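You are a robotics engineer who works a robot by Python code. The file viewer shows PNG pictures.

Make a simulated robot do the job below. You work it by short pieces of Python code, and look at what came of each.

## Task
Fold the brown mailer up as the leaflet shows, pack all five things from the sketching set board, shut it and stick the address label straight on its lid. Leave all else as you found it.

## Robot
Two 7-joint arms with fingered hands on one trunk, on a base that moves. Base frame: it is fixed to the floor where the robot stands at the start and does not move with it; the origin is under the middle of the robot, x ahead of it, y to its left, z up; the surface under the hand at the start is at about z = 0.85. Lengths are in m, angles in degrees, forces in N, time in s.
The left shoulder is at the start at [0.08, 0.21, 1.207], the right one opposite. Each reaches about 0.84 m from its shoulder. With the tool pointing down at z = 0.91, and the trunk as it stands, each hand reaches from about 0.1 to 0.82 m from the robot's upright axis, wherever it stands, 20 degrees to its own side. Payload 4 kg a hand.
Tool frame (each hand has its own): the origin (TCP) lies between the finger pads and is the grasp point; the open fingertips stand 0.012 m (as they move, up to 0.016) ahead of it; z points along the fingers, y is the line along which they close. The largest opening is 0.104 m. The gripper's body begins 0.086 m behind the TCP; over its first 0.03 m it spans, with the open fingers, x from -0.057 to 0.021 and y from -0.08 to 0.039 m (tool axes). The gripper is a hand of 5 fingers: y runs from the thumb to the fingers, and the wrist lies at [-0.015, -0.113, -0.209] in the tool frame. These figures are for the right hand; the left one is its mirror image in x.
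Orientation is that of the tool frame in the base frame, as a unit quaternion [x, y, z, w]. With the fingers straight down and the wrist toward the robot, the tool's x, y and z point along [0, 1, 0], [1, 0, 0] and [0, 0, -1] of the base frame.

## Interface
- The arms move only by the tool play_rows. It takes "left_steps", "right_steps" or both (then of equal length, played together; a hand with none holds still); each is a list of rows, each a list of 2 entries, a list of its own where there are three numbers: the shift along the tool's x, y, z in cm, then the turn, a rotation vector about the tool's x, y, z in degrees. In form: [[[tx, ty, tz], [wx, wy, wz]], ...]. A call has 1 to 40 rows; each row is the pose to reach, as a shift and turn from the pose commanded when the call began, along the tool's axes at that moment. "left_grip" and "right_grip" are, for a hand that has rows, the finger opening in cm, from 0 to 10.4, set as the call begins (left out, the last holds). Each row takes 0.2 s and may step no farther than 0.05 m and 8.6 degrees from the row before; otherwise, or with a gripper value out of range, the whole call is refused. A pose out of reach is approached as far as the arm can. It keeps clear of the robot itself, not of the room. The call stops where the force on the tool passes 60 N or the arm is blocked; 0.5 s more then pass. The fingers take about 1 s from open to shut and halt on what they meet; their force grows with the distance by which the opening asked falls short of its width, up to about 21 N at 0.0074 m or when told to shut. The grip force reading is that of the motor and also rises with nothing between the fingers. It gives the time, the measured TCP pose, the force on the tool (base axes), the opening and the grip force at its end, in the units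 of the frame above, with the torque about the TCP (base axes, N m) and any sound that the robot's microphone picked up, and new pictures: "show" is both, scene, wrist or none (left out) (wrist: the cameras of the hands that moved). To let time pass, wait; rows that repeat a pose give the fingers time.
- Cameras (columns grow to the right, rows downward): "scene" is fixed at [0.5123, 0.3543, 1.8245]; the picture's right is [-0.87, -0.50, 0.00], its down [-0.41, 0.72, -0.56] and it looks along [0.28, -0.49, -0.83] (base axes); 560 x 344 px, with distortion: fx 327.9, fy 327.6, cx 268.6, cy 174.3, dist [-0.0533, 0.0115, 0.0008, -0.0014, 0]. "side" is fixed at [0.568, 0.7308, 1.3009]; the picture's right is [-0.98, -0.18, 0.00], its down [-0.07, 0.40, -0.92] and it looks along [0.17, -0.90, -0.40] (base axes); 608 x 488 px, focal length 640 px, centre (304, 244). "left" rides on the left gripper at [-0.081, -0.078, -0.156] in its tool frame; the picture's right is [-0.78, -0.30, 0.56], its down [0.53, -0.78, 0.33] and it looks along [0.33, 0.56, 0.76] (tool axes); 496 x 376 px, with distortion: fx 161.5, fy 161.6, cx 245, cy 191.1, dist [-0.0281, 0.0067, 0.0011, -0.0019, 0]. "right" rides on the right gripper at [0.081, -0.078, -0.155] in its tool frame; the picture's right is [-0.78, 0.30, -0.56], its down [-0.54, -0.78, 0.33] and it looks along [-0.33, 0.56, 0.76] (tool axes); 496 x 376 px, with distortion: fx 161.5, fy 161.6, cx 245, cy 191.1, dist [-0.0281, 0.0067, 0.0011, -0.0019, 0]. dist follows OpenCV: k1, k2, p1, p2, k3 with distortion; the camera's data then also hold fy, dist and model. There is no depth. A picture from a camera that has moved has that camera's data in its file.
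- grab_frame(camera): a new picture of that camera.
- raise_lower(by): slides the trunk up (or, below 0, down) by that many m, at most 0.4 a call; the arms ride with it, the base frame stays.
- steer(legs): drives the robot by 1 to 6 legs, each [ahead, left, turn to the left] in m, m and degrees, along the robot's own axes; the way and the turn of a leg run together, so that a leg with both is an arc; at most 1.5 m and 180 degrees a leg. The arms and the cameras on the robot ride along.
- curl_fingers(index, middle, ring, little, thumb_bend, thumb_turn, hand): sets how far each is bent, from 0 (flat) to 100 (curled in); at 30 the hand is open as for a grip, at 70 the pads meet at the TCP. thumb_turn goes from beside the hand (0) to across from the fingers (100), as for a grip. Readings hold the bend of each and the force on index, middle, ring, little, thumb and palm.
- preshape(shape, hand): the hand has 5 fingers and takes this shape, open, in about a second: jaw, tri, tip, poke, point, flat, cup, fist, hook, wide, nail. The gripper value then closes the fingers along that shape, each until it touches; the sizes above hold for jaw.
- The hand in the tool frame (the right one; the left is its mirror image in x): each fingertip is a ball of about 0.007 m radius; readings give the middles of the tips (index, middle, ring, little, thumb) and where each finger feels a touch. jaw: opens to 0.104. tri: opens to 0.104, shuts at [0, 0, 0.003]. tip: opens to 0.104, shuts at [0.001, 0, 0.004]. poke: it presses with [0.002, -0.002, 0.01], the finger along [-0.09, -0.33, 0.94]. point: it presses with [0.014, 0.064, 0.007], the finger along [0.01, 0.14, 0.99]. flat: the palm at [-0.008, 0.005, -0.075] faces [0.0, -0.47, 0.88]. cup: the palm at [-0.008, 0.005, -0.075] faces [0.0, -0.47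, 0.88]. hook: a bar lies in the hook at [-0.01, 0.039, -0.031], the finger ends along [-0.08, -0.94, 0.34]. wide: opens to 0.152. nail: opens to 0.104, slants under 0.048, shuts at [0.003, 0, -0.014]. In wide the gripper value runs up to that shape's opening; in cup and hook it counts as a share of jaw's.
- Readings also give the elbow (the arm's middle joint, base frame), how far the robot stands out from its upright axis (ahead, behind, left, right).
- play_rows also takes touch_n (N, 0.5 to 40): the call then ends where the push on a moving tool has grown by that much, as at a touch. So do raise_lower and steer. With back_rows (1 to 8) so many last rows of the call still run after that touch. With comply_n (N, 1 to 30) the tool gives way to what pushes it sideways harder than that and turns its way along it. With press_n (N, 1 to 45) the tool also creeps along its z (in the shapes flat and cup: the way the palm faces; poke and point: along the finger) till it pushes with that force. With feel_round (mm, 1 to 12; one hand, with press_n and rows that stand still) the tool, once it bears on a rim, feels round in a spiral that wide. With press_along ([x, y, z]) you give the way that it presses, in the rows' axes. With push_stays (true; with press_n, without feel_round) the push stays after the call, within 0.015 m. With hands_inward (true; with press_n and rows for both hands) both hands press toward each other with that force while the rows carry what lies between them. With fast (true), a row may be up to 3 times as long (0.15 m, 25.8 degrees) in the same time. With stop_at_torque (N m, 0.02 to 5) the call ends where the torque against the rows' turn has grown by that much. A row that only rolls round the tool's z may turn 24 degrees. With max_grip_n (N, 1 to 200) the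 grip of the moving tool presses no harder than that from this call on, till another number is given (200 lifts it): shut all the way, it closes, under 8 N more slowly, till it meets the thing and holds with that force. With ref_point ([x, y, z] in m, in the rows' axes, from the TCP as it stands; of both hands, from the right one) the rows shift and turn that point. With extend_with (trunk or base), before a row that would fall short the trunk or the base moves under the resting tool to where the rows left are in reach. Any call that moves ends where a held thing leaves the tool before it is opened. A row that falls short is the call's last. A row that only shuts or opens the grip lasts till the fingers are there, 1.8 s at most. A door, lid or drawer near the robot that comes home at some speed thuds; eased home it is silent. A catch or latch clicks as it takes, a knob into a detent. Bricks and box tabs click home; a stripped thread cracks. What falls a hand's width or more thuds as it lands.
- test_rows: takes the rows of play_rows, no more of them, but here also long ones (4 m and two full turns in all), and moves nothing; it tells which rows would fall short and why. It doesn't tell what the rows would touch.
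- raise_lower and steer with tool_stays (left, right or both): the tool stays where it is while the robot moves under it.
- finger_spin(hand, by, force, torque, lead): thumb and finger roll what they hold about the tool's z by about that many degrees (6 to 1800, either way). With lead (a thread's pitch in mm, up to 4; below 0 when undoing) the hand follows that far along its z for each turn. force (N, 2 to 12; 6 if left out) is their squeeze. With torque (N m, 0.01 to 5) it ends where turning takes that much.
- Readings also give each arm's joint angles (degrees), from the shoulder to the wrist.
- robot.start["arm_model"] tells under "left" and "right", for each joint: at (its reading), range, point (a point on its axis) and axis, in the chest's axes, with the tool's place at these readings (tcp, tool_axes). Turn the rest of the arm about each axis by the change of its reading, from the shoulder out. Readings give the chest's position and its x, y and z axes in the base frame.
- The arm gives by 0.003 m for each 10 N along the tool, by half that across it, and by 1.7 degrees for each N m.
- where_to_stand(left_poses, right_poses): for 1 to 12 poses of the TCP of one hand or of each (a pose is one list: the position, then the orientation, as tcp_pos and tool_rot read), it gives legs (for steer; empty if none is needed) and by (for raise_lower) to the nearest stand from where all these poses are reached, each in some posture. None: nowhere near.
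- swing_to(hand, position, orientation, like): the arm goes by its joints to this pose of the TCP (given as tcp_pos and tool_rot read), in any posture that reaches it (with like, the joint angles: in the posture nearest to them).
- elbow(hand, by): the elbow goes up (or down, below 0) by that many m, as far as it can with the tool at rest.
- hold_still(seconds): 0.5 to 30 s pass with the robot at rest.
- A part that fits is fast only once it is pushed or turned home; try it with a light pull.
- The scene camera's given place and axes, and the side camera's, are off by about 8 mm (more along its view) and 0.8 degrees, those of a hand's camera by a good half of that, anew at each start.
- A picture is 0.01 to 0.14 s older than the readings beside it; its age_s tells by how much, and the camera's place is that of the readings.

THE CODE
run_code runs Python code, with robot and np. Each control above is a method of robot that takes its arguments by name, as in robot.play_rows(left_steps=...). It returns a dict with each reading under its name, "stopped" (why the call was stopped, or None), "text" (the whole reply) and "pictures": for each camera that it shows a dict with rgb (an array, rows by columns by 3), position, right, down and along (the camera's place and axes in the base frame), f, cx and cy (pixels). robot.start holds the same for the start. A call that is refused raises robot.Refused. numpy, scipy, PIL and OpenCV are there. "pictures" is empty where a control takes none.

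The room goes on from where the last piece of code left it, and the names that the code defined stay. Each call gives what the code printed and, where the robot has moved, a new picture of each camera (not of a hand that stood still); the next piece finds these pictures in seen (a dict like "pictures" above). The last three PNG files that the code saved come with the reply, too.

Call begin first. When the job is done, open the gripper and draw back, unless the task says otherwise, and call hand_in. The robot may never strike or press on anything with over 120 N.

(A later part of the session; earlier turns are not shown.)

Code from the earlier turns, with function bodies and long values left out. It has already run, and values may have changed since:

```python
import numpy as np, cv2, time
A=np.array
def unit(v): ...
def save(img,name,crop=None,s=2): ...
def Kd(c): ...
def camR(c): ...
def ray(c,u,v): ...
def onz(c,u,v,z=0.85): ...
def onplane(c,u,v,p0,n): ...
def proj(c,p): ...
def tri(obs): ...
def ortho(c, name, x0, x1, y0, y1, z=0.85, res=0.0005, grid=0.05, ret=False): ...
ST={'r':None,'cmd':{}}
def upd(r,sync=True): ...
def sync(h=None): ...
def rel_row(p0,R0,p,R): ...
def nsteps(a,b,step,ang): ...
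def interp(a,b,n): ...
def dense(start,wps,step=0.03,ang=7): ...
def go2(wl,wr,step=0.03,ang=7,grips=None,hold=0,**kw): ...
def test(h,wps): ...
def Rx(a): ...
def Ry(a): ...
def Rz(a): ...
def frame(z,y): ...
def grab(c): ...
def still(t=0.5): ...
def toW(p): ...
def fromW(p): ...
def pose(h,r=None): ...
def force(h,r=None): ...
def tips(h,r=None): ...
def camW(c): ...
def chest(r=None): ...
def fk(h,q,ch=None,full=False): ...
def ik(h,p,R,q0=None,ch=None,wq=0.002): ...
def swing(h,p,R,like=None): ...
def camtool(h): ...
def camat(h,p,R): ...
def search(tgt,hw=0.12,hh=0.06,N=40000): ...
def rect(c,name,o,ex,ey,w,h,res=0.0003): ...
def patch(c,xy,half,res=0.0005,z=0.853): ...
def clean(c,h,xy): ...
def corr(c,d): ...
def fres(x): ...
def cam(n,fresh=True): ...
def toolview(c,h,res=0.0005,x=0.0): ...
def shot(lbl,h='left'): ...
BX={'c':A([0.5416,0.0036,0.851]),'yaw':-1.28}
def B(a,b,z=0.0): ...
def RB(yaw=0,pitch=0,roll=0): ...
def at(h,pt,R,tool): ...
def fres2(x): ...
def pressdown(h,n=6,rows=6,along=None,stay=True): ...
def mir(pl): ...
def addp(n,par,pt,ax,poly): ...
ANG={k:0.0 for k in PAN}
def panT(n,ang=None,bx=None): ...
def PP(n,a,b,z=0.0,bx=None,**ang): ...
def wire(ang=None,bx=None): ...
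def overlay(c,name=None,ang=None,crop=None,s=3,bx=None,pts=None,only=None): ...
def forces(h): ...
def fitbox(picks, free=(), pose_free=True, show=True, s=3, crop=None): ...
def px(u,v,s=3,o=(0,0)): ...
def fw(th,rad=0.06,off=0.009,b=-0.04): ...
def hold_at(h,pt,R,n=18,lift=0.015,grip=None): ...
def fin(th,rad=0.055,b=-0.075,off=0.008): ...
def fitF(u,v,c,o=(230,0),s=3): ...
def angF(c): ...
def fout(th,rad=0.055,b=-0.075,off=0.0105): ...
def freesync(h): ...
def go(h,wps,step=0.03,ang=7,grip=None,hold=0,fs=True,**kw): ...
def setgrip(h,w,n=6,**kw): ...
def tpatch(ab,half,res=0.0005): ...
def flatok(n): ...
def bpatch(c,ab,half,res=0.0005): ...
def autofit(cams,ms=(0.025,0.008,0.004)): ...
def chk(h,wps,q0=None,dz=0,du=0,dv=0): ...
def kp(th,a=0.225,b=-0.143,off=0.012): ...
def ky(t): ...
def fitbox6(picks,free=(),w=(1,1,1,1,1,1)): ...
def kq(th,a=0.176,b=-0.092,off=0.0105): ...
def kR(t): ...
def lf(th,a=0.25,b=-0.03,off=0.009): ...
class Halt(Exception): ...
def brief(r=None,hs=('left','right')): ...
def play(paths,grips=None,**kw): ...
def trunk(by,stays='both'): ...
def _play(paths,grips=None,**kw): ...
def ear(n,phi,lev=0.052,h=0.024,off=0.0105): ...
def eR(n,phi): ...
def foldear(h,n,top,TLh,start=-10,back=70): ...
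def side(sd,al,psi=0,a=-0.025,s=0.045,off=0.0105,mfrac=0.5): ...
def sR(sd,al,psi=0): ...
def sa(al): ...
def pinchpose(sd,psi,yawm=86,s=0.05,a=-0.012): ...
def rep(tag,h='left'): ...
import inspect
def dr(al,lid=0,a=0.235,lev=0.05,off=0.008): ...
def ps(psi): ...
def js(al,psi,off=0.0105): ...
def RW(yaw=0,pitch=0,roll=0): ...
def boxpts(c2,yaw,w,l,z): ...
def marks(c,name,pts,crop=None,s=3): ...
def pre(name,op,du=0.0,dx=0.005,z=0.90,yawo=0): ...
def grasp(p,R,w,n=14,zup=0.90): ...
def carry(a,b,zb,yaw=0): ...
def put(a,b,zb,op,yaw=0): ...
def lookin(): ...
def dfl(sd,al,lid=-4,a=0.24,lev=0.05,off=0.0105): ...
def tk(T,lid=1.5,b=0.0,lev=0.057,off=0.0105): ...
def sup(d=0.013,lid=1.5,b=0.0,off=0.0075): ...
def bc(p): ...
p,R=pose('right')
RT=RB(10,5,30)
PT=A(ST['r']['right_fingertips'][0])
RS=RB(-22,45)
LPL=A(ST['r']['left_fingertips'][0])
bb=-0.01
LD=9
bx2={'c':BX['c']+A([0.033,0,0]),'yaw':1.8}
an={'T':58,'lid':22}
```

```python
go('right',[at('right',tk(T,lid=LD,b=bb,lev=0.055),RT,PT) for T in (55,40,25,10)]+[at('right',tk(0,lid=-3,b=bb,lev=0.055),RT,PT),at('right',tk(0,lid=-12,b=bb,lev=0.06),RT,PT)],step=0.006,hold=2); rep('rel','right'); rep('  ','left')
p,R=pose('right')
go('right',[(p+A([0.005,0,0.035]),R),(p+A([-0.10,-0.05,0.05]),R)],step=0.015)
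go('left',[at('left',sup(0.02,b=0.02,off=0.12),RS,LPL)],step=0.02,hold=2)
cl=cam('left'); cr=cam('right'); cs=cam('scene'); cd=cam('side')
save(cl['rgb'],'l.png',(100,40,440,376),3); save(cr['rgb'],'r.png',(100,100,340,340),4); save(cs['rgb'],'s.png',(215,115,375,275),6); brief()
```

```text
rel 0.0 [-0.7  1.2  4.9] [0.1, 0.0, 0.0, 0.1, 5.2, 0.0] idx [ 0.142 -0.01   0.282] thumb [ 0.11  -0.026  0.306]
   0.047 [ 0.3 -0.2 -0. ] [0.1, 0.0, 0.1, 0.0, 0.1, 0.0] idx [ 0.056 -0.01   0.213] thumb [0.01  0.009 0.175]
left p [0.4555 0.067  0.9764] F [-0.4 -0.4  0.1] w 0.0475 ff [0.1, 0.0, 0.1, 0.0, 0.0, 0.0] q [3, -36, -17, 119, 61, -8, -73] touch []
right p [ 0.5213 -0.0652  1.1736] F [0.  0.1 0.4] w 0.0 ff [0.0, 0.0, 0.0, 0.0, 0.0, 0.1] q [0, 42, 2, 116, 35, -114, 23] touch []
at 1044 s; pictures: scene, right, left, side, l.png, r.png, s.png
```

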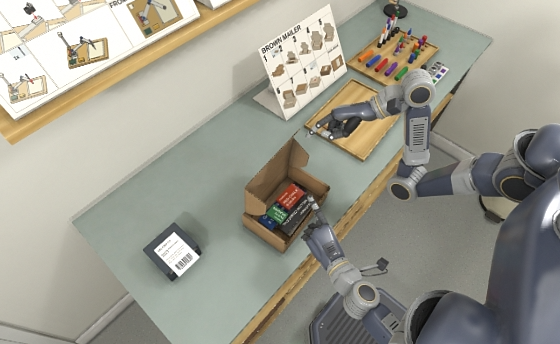

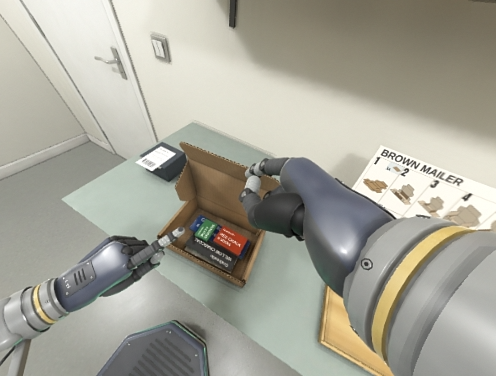

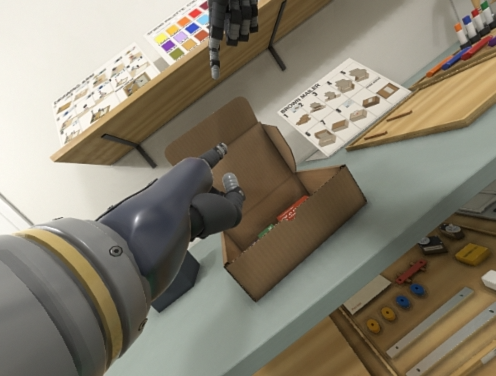

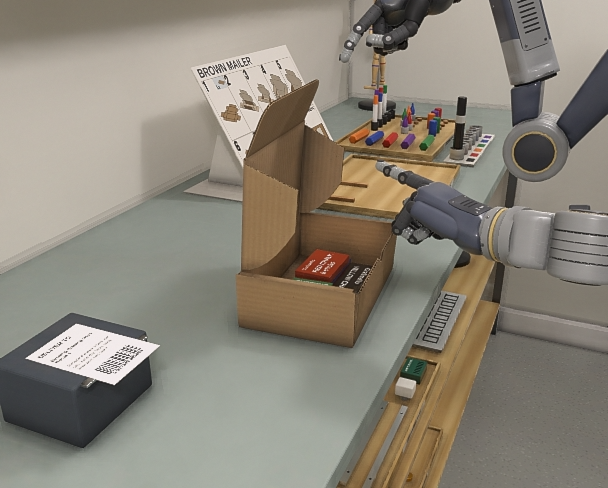

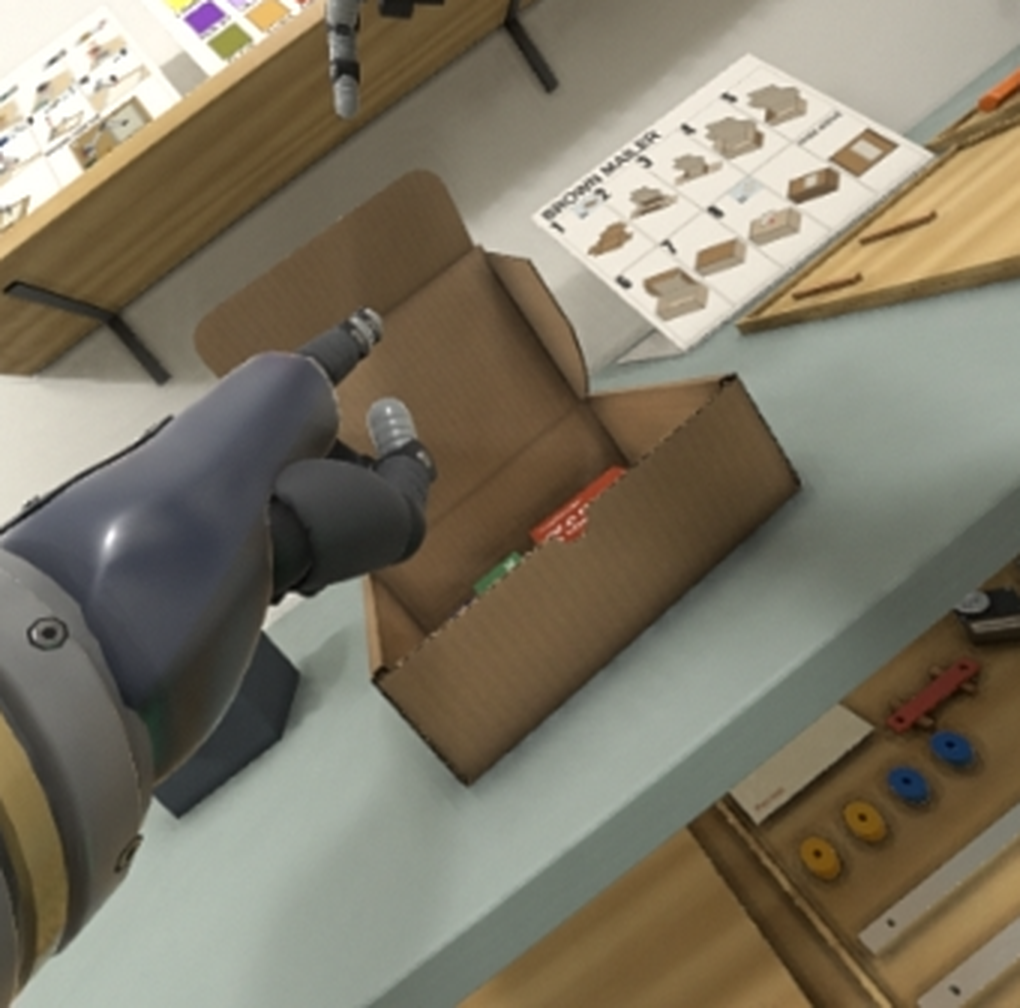

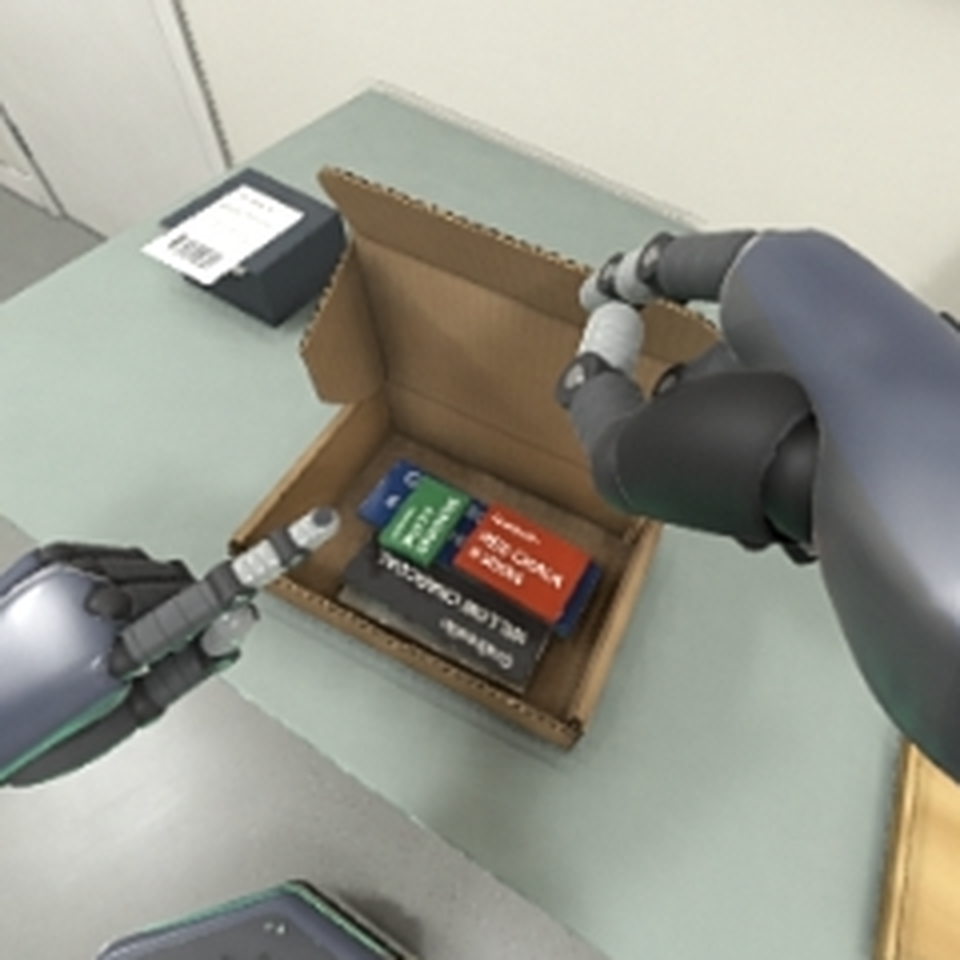

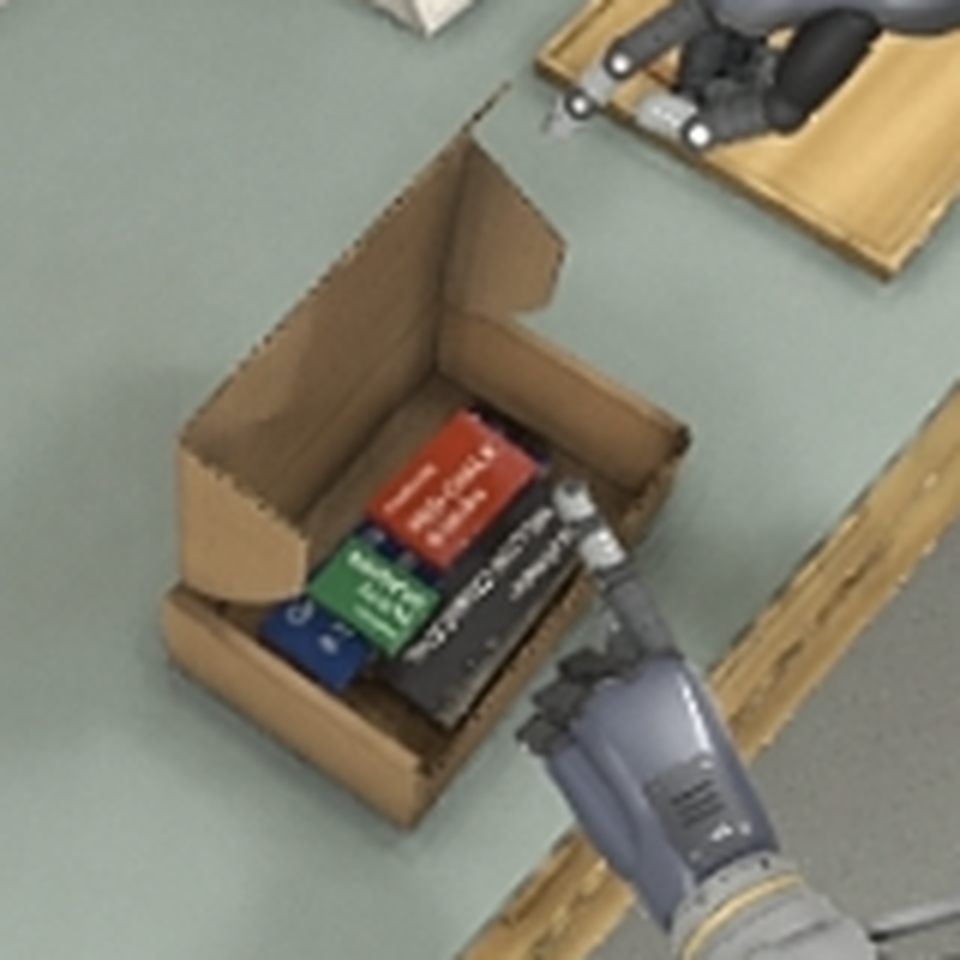

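```python
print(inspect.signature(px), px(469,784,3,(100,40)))
BX['c']=A([0.585,0.02,0.8535]); BX['yaw']=5.0; ANG.update(lid=5,T=24,F=87,K=88)
pk=[(cl,'F',-0.0788,0.12,-0.003,*px(469,784,3,(100,40))),(cl,'F',-0.0788,-0.12,-0.003,*px(801,485,3,(100,40))),
    (cl,'F',-0.156,0.12,-0.002,*px(375,680,3,(100,40))),(cl,'F',-0.156,-0.12,-0.002,*px(736,374,3,(100,40))),
    (cr,'F',-0.156,0.12,-0.002,*px(231,548,4,(100,100))),(cr,'F',-0.156,-0.12,-0.002,*px(574,728,4,(100,100))),
    (cl,'lid',0.3095,-0.112,0,*px(480,247,3,(100,40))),(cr,'lid',0.3095,0.112,0,*px(349,236,4,(100,100)))]
fitbox(pk,free=('lid','F'))
overlay(cl,'l.png',crop=(100,40,440,376),s=3); overlay(cr,'r.png',crop=(100,100,340,340),s=4); overlay(cd,'s.png',crop=(200,50,450,380),s=3)
```

```text
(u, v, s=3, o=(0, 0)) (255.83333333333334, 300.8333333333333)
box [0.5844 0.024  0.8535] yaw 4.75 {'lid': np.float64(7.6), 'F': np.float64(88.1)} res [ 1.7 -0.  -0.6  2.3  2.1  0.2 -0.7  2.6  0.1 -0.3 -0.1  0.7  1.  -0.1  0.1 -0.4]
at 1044 s; pictures: l.png, r.png, s.png
```

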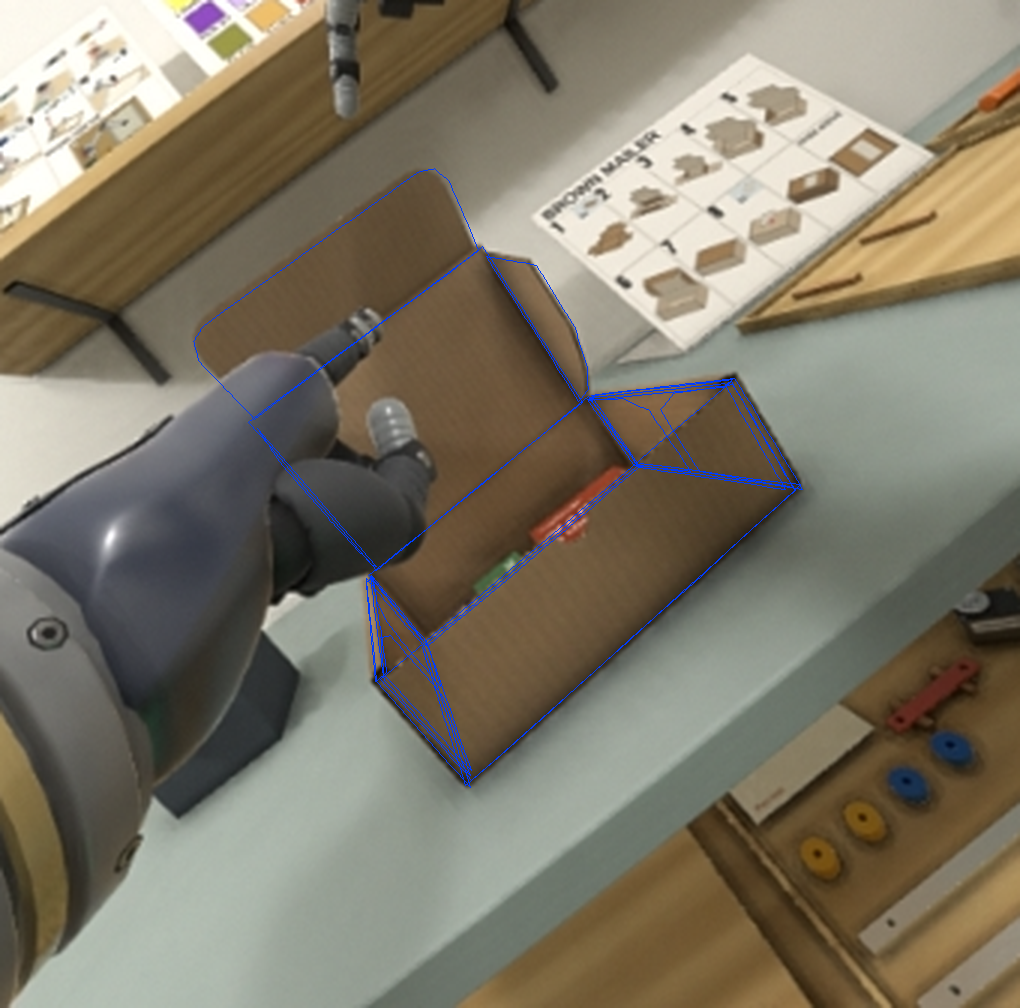

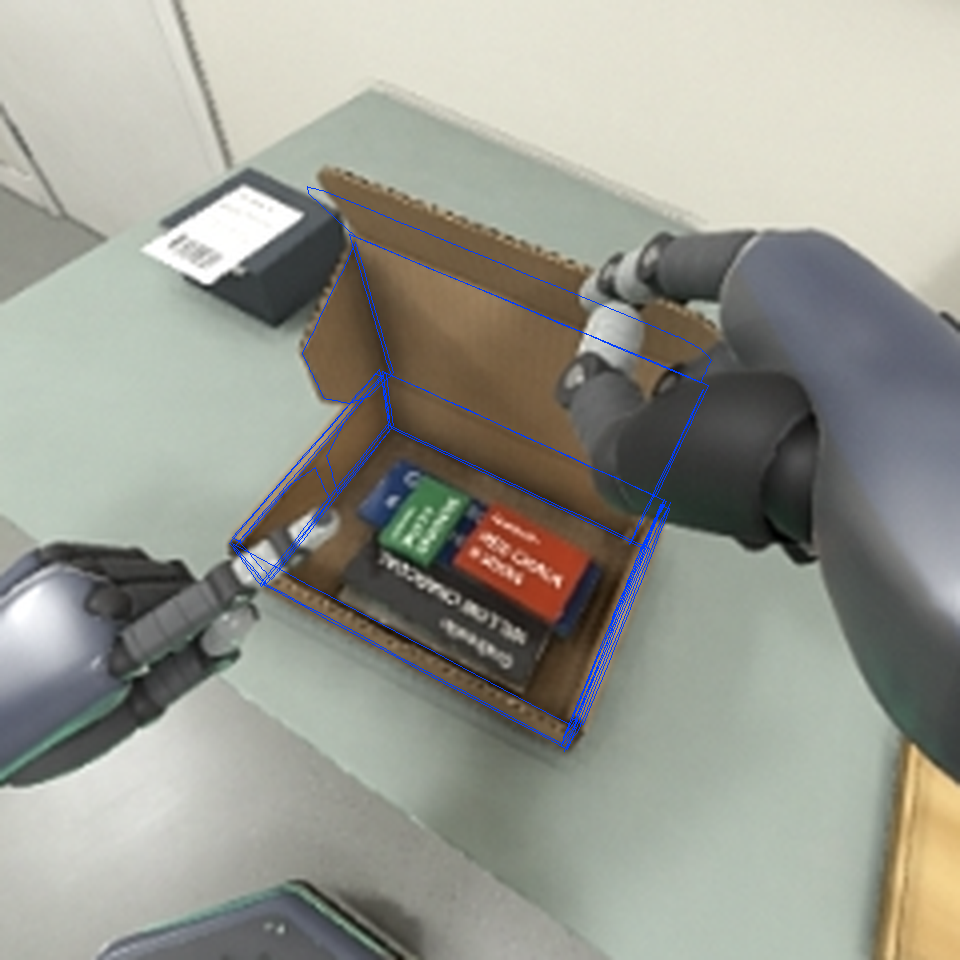

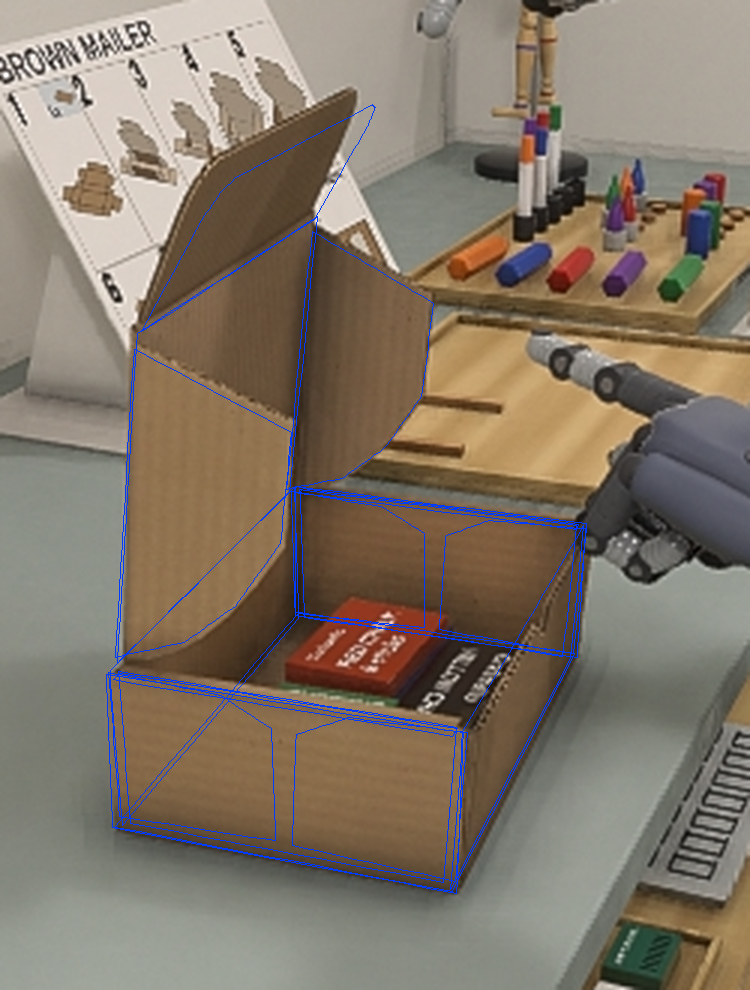

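```python
ANG.update(T=16,F=87)
RH=RB(-88,35)
go('left',[(A([0.45,0.2,1.0]),RB(-50,40))],step=0.025)
upd(robot.preshape(shape='jaw',hand='left')); setgrip('left',4,5)
MTL=A(ST['r']['left_fingertips'][1]); print(ST['r']['left_fingertips'])
def holdp(z,a=-0.04,b=0.122): return at('left',B(a,b,z),RH,MTL)
chk('left',[holdp(0.12),holdp(0.088)])
go('left',[holdp(0.125,b=0.14),holdp(0.097)],step=0.02,hold=3)
cl=cam('left'); overlay(cl,'l.png',crop=(150,60,400,310),s=4,pts=list(tips('left'))); 
overlay(cam('right'),'r.png',crop=(60,100,300,340),s=4,pts=list(tips('left')))
print([bc(t) for t in tips('left')]); brief()
```

```text
[[-0.0066, 0.0267, 0.0036], [0.0112, 0.0268, 0.0039], [0.0275, 0.0278, 0.0008], [0.0427, 0.0298, -0.0126], [0.0002, -0.0267, 0.0032]]
l [0.52  0.165 0.961] err 0.0000 0.0 [   7.   26.   24.   73.   63. -114.  -90.] elb [0.26 0.23 1.01] wr [0.51 0.38 1.07]
l [0.52  0.165 0.929] err 0.0000 0.0 [   7.   25.   24.   68.   61. -112.  -96.] elb [0.25 0.23 1.01] wr [0.51 0.38 1.04]
[array([-0.0588,  0.1209,  0.0981]), array([-0.041 ,  0.1213,  0.0979]), array([-0.0247,  0.1228,  0.1009]), array([-0.0097,  0.1293,  0.1131]), array([-0.0537,  0.1652,  0.0681])]
left p [0.5195 0.1642 0.9394] F [ 0.2  0.1 -0. ] w 0.0386 ff [0.0, 0.0, 0.1, 0.0, 0.1, 0.1] q [13, 24, 15, 71, 66, -110, -92] touch []
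right p [ 0.5224 -0.063   1.1736] F [-0.   0.1 -0.1] w 0.0 ff [0.1, 0.1, 0.0, 0.0, 0.0, 0.0] q [0, 42, 2, 116, 35, -114, 23] touch []
at 1052 s; pictures: scene, left, side, l.png, r.png
```

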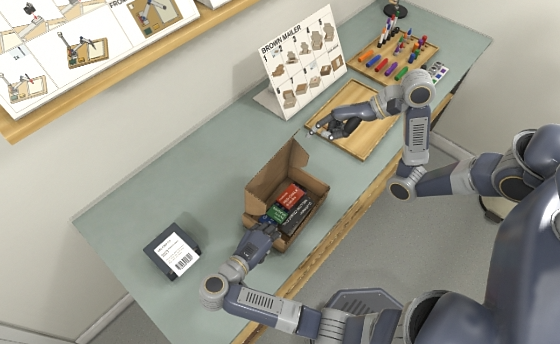

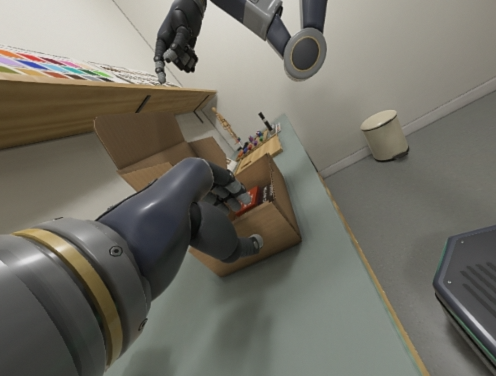

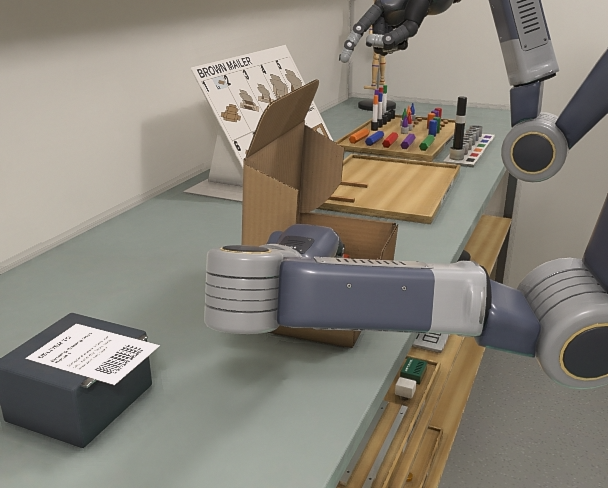

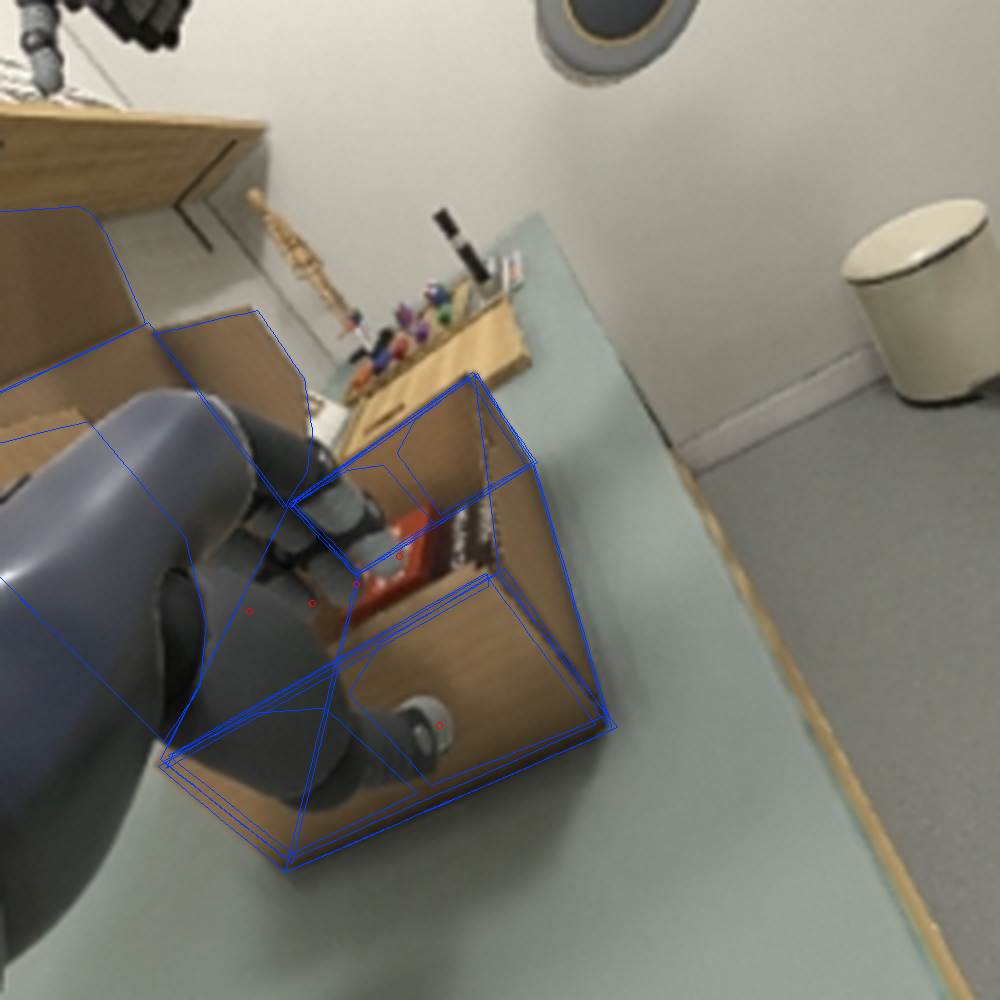

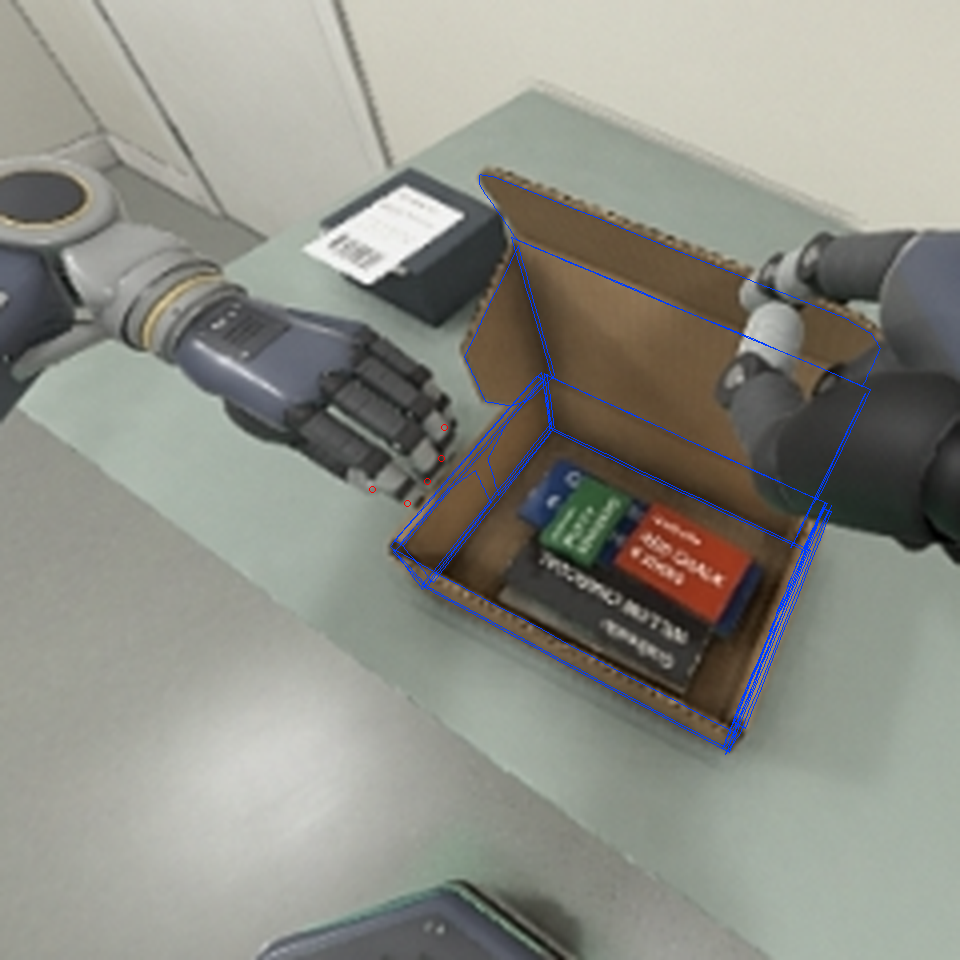

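```python
go('left',[holdp(0.083,b=0.1225)],step=0.002,touch_n=2)
pressdown('left',9,8); rep('hold','left'); brief(hs=('left',)); print([bc(A(t)) for t in tips('left')])
RP=RB(20,58)
go('right',[(A([0.47,-0.08,1.15]),RB(18,35,12)),(A([0.47,-0.04,1.12]),RP)],step=0.025)
upd(robot.curl_fingers(index=8,middle=8,ring=8,little=8,thumb_bend=60,thumb_turn=100,hand='right'))
print(ST['r']['right_fingertips']); print([bc(t) for t in tips('right')])
overlay(cam('right'),'r.png',s=2); overlay(cam('left'),'l.png',s=2); brief()
```

```text
!! left off by 0.004 | stopped in row 8 (left hand): the force on the tool changed by as much as was asked; the c
hold 0.039 [-0.7  1.4  8.1] [0.1, 9.9, 0.1, 0.1, 0.1, 0.0] idx [-0.059  0.122  0.085] thumb [-0.054  0.166  0.054]
left p [0.5193 0.1648 0.9258] F [-0.7  1.4  8.1] w 0.039 ff [0.1, 9.9, 0.1, 0.1, 0.1, 0.0] q [13, 23, 15, 69, 66, -110, -95] touch [[0.532, 0.137, 0.932]]
[array([-0.0591,  0.1216,  0.0848]), array([-0.0417,  0.121 ,  0.0854]), array([-0.0251,  0.1235,  0.0878]), array([-0.0101,  0.1301,  0.1   ]), array([-0.0537,  0.1656,  0.0542])]
[[0.0103, 0.0872, -0.0153], [-0.0105, -0.0022, -0.034], [-0.0257, -0.0061, -0.0397], [-0.04, -0.0093, -0.0479], [0.0006, -0.0147, 0.0]]
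[array([-0.0902, -0.0347,  0.349 ]), array([-0.143 , -0.0759,  0.2834]), array([-0.1442, -0.0926,  0.2832]), array([-0.1475, -0.109 ,  0.2848]), array([-0.1261, -0.0579,  0.2547])]
left p [0.5184 0.1637 0.9262] F [-0.4  0.1 10. ] w 0.0381 ff [0.1, 9.9, 0.0, 0.0, 0.0, 0.0] q [13, 24, 15, 68, 66, -109, -95] touch [[0.531, 0.137, 0.931]]
right p [ 0.471  -0.0414  1.1206] F [ 0. -0.  0.] w 0.0878 ff [0.0, 0.1, 0.0, 0.1, 0.0, 0.0] q [-9, -27, -7, 134, 35, -16, -37] touch []
at 1059 s; pictures: scene, right, left, side, r.png, l.png
```

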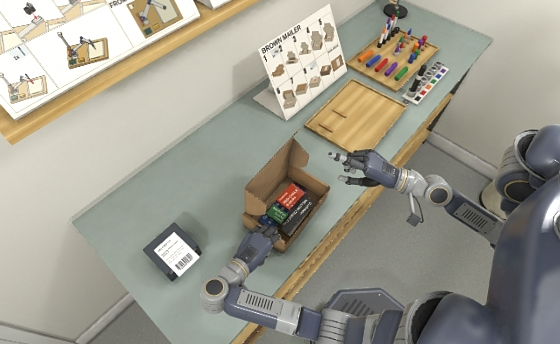

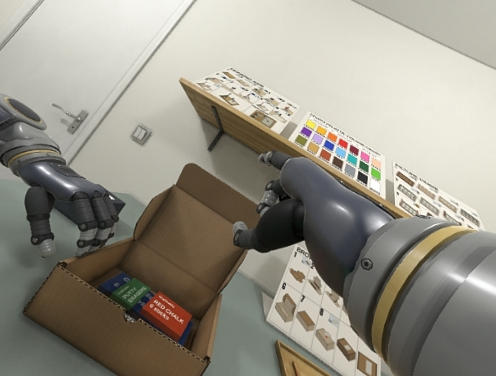

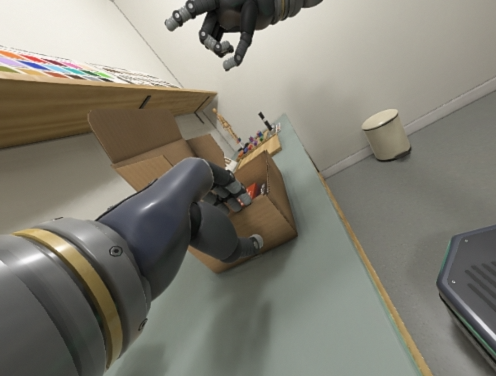

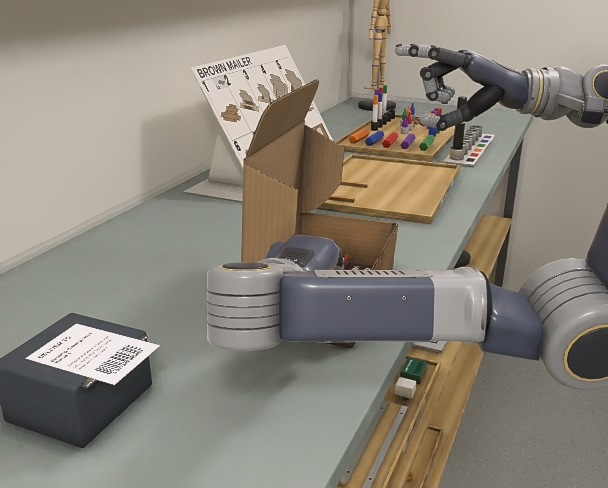

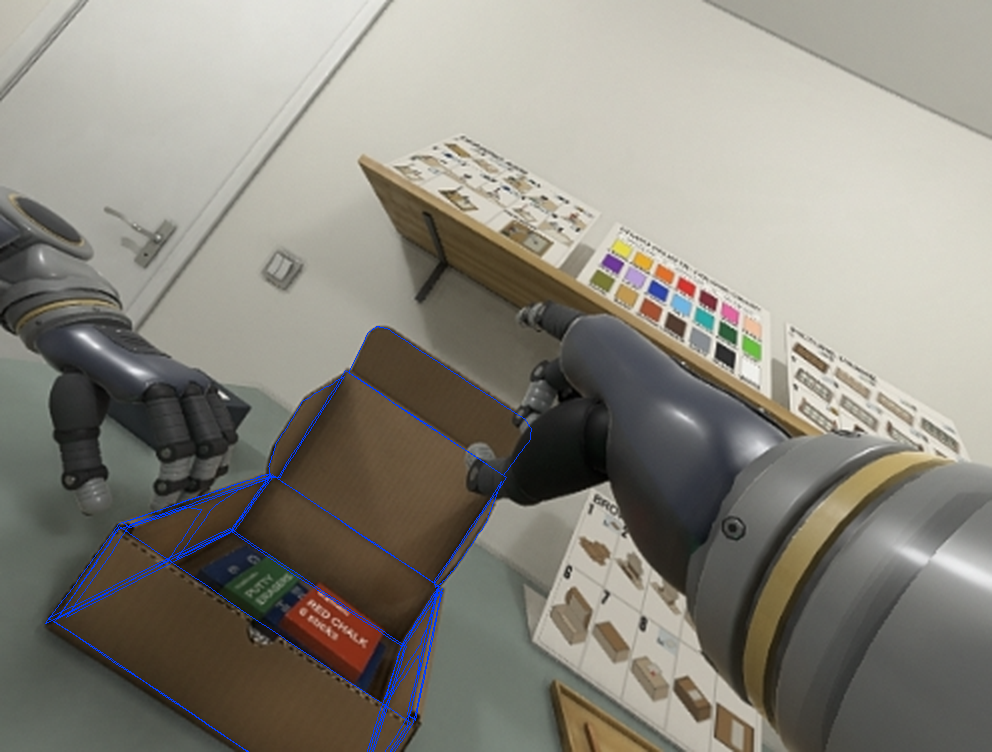

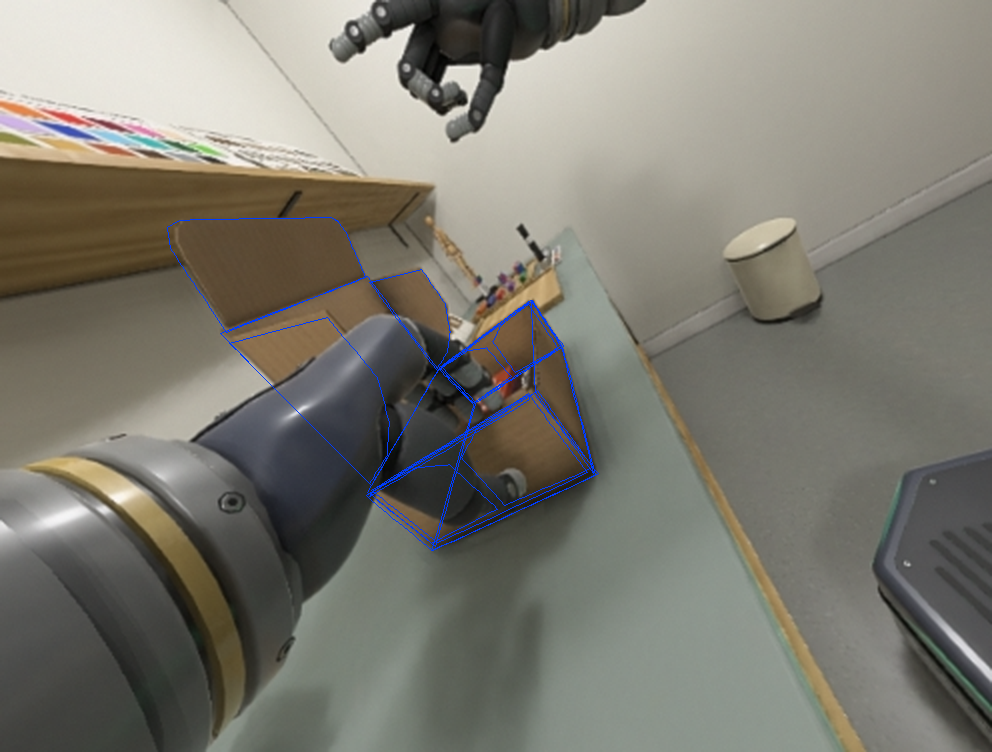

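```python
h='right'
for i in range(2): upd(robot.curl_fingers(index=0,middle=0,ring=0,little=0,thumb_bend=65,thumb_turn=100,hand='right'))
ft=A(ST['r']['right_fingertips']); print(ft)
CP=ft[1]+A([0,-0.020,-0.007])
def edge(T,lid,b=0.02): return PP('T',0.381,b,-0.0025,T=T,lid=lid)
def ep(T,lid,dz=0): return at(h,edge(T,lid)+A([0,0,dz]),RB(10,np.interp(T,[15,70,110],[55,64,66])),CP)
for T,l in ((16,7.5),(45,6),(70,4),(90,3),(112,2)): print(T,bc(edge(T,l)))
chk(h,[ep(16,7.5,0.02),ep(45,6),ep(70,4),ep(90,3),ep(112,2)])
go(h,[ep(16,7.5,0.03),ep(16,7.5,0.008)],step=0.015,hold=2)
overlay(cam('right'),'r.png',s=3,crop=(120,60,400,340)); overlay(cam('left'),'l.png',s=3,crop=(40,20,320,300)); overlay(cam('side'),'s.png',s=3,crop=(200,20,500,380)); brief(); print([bc(t) for t in tips('right')])
```

```text
[[ 0.0117  0.0967 -0.0251]
 [-0.0113  0.0799 -0.0068]
 [-0.0301  0.0715 -0.0113]
 [-0.0572  0.0522 -0.0261]
 [-0.0008 -0.0146  0.0027]]
16 [0.0416 0.02   0.2953]
45 [0.0176 0.02   0.2764]
70 [0.0085 0.02   0.2521]
90 [0.0074 0.02   0.2289]
112 [0.0149 0.02   0.2033]
r [0.599 0.052 1.112] err 0.0000 0.0 [-32.  10.  -5. 106. -45. -32.  40.] elb [ 0.17 -0.18  0.99] wr [ 0.37 -0.02  1.14]
r [0.58  0.052 1.071] err 0.0000 0.0 [-33.   2.  -6. 102. -76. -25.  71.] elb [ 0.13 -0.2   0.99] wr [ 0.35 -0.02  1.08]
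r [0.575 0.052 1.046] err 0.0000 0.0 [ -34.   -1.   -6.   96. -104.  -25.  101.] elb [ 0.12 -0.21  0.99] wr [ 0.35 -0.02  1.04]
r [0.575 0.052 1.022] err 0.0000 0.0 [ -34.   -1.   -5.   91. -117.  -27.  114.] elb [ 0.12 -0.21  0.99] wr [ 0.35 -0.02  1.01]
r [0.583 0.053 0.996] err 0.0000 0.0 [ -34.   -0.   -5.   84. -128.  -30.  127.] elb [ 0.12 -0.21  0.99] wr [ 0.36 -0.02  0.98]
left p [0.5207 0.1636 0.9262] F [-0.7 -0.2  9.8] w 0.039 ff [0.1, 9.5, 0.0, 0.0, 0.1, 0.0] q [13, 24, 15, 68, 66, -109, -95] touch [[0.533, 0.136, 0.931]]
right p [0.5997 0.0505 1.0997] F [ 0.1 -0.  -0.4] w 0.1157 ff [0.0, 0.0, 0.0, 0.0, 0.0, 0.1] q [82, -22, -105, 105, -27, -18, 4] touch []
[array([0.05  , 0.0427, 0.3397]), array([0.0645, 0.0215, 0.344 ]), array([0.0581, 0.0002, 0.3402]), array([ 0.0411, -0.0253,  0.3293]), array([0.0051, 0.0198, 0.2185])]
at 1066 s; pictures: scene, right, side, r.png, l.png, s.png
```

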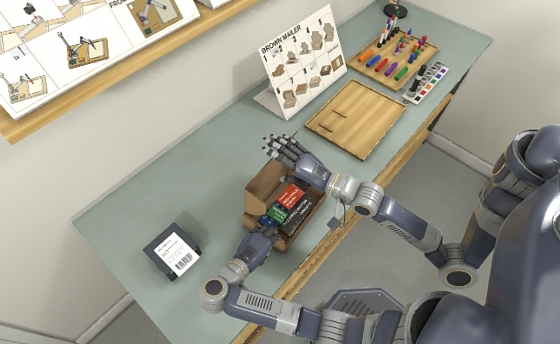

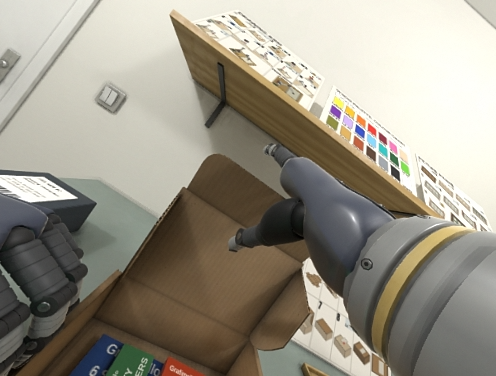

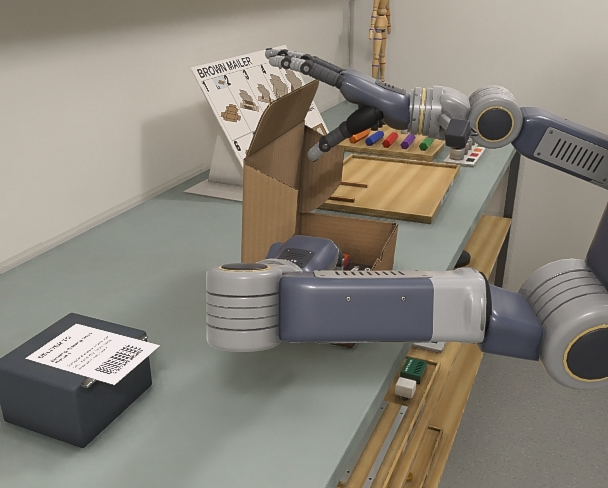

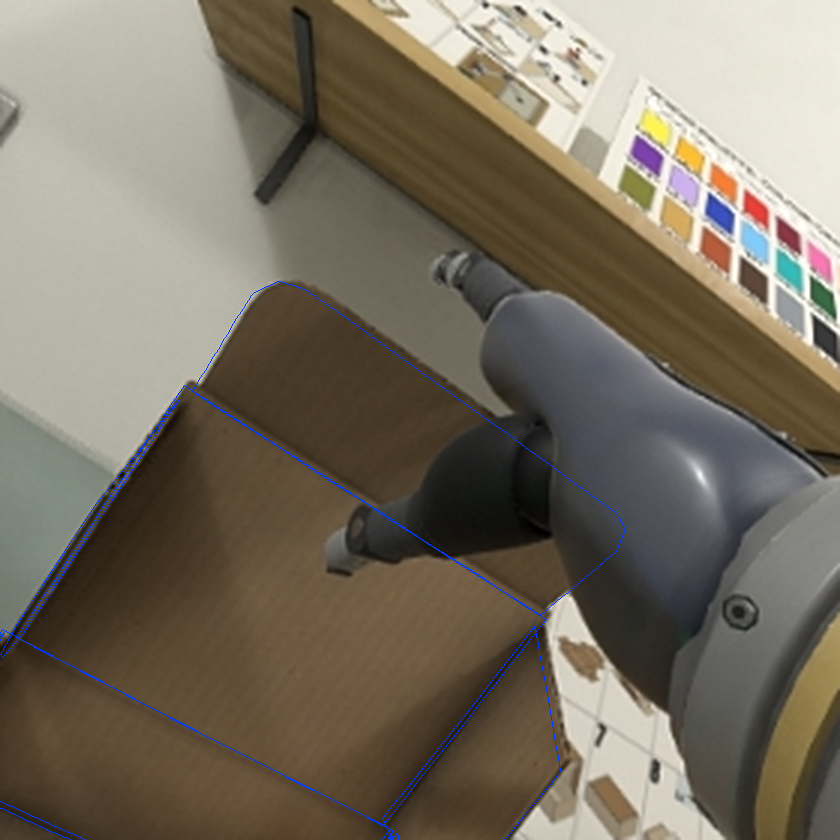

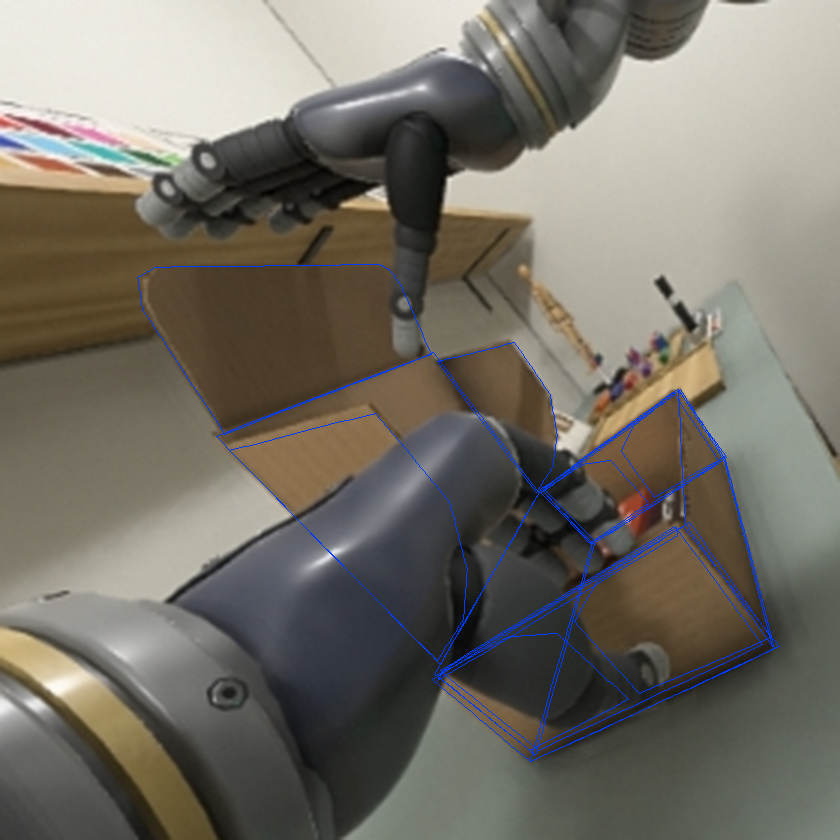

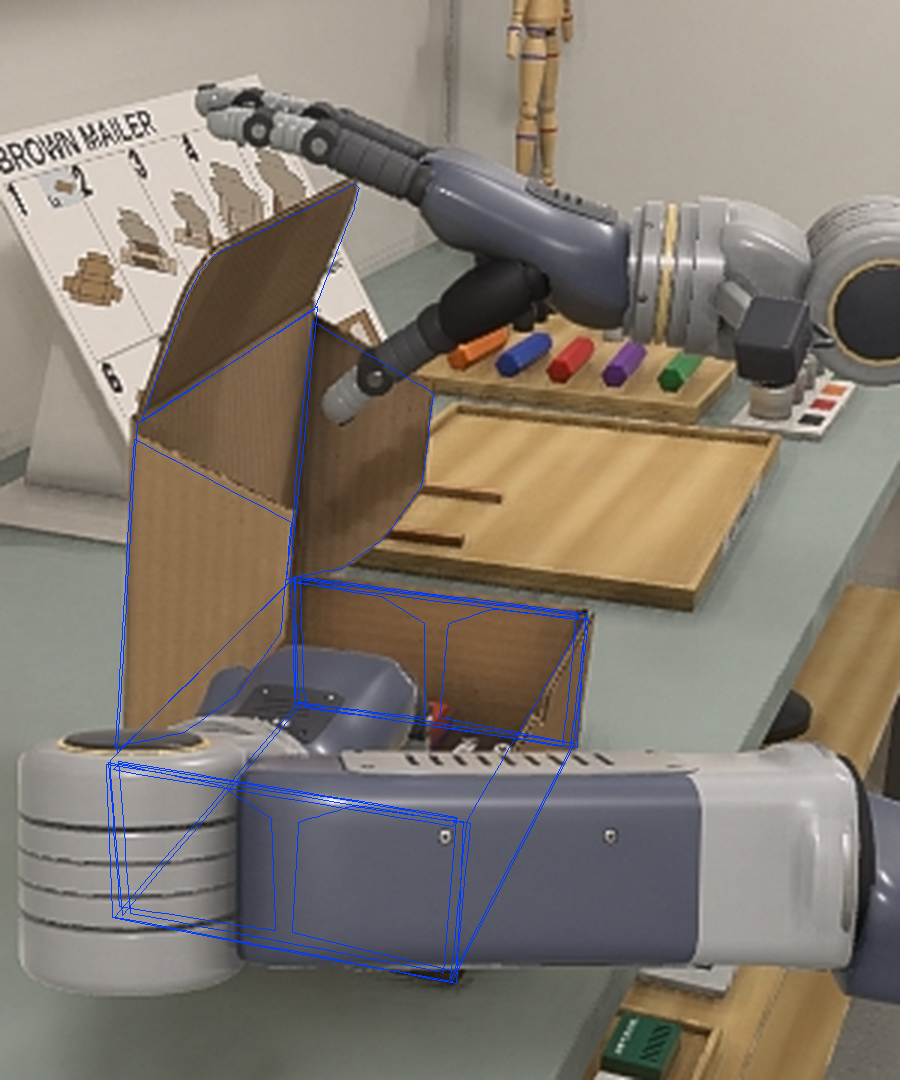

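```python
ft=A(ST['r']['right_fingertips']); print(ft, ST['r']['right_elbow'])
CP=ft[1]+A([0,-0.023,-0.009]); print(CP)
def ep(T,lid,dz=0): return at(h,edge(T,lid)+A([0,0,dz]),RB(5,np.interp(T,[15,70,110],[55,64,66])),CP)
wp=[ep(16,7.5,0.008),ep(45,6),ep(70,4),ep(90,3),ep(112,2)]
chk(h,wp)
print(test(h,wp))
```

```text
[[ 0.0117  0.0967 -0.0251]
 [-0.0117  0.1063 -0.0189]
 [-0.0316  0.0975 -0.0249]
 [-0.0537  0.0764 -0.0359]
 [-0.0031 -0.0301  0.0053]] [0.2095, -0.1039, 1.0078]
[-0.0117  0.0833 -0.0279]
r [0.598 0.055 1.073] err 0.0000 0.0 [ 75. -34. -90. 100. -36.  -6.   1.] elb [ 0.08 -0.04  1.04] wr [ 0.37 -0.    1.1 ]
r [0.581 0.054 1.044] err 0.0000 0.0 [ 67. -35. -78.  96. -35.   9.   0.] elb [ 0.05 -0.04  1.05] wr [ 0.35 -0.    1.05]
r [0.578 0.054 1.019] err 0.0000 0.0 [ 66. -35. -73.  89. -33.  21.  -1.] elb [ 0.05 -0.04  1.05] wr [ 0.35 -0.    1.01]
r [0.578 0.054 0.995] err 0.0000 0.0 [ 68. -34. -72.  84. -32.  27.  -2.] elb [ 0.06 -0.04  1.04] wr [ 0.35 -0.    0.98]
r [0.587 0.055 0.969] err 0.0000 0.0 [ 73. -32. -74.  76. -31.  33.  -2.] elb [ 0.07 -0.04  1.04] wr [0.36 0.   0.95]
every row is in reach
right fingertips at the last pose, as now bent (base frame): [[0.726, -0.063, 1.067], [0.734, -0.087, 1.074], [0.724, -0.107, 1.068], [0.703, -0.128, 1.054], [0.701, -0.076, 0.94]]
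at 1066 s; pictures: scene, side
```

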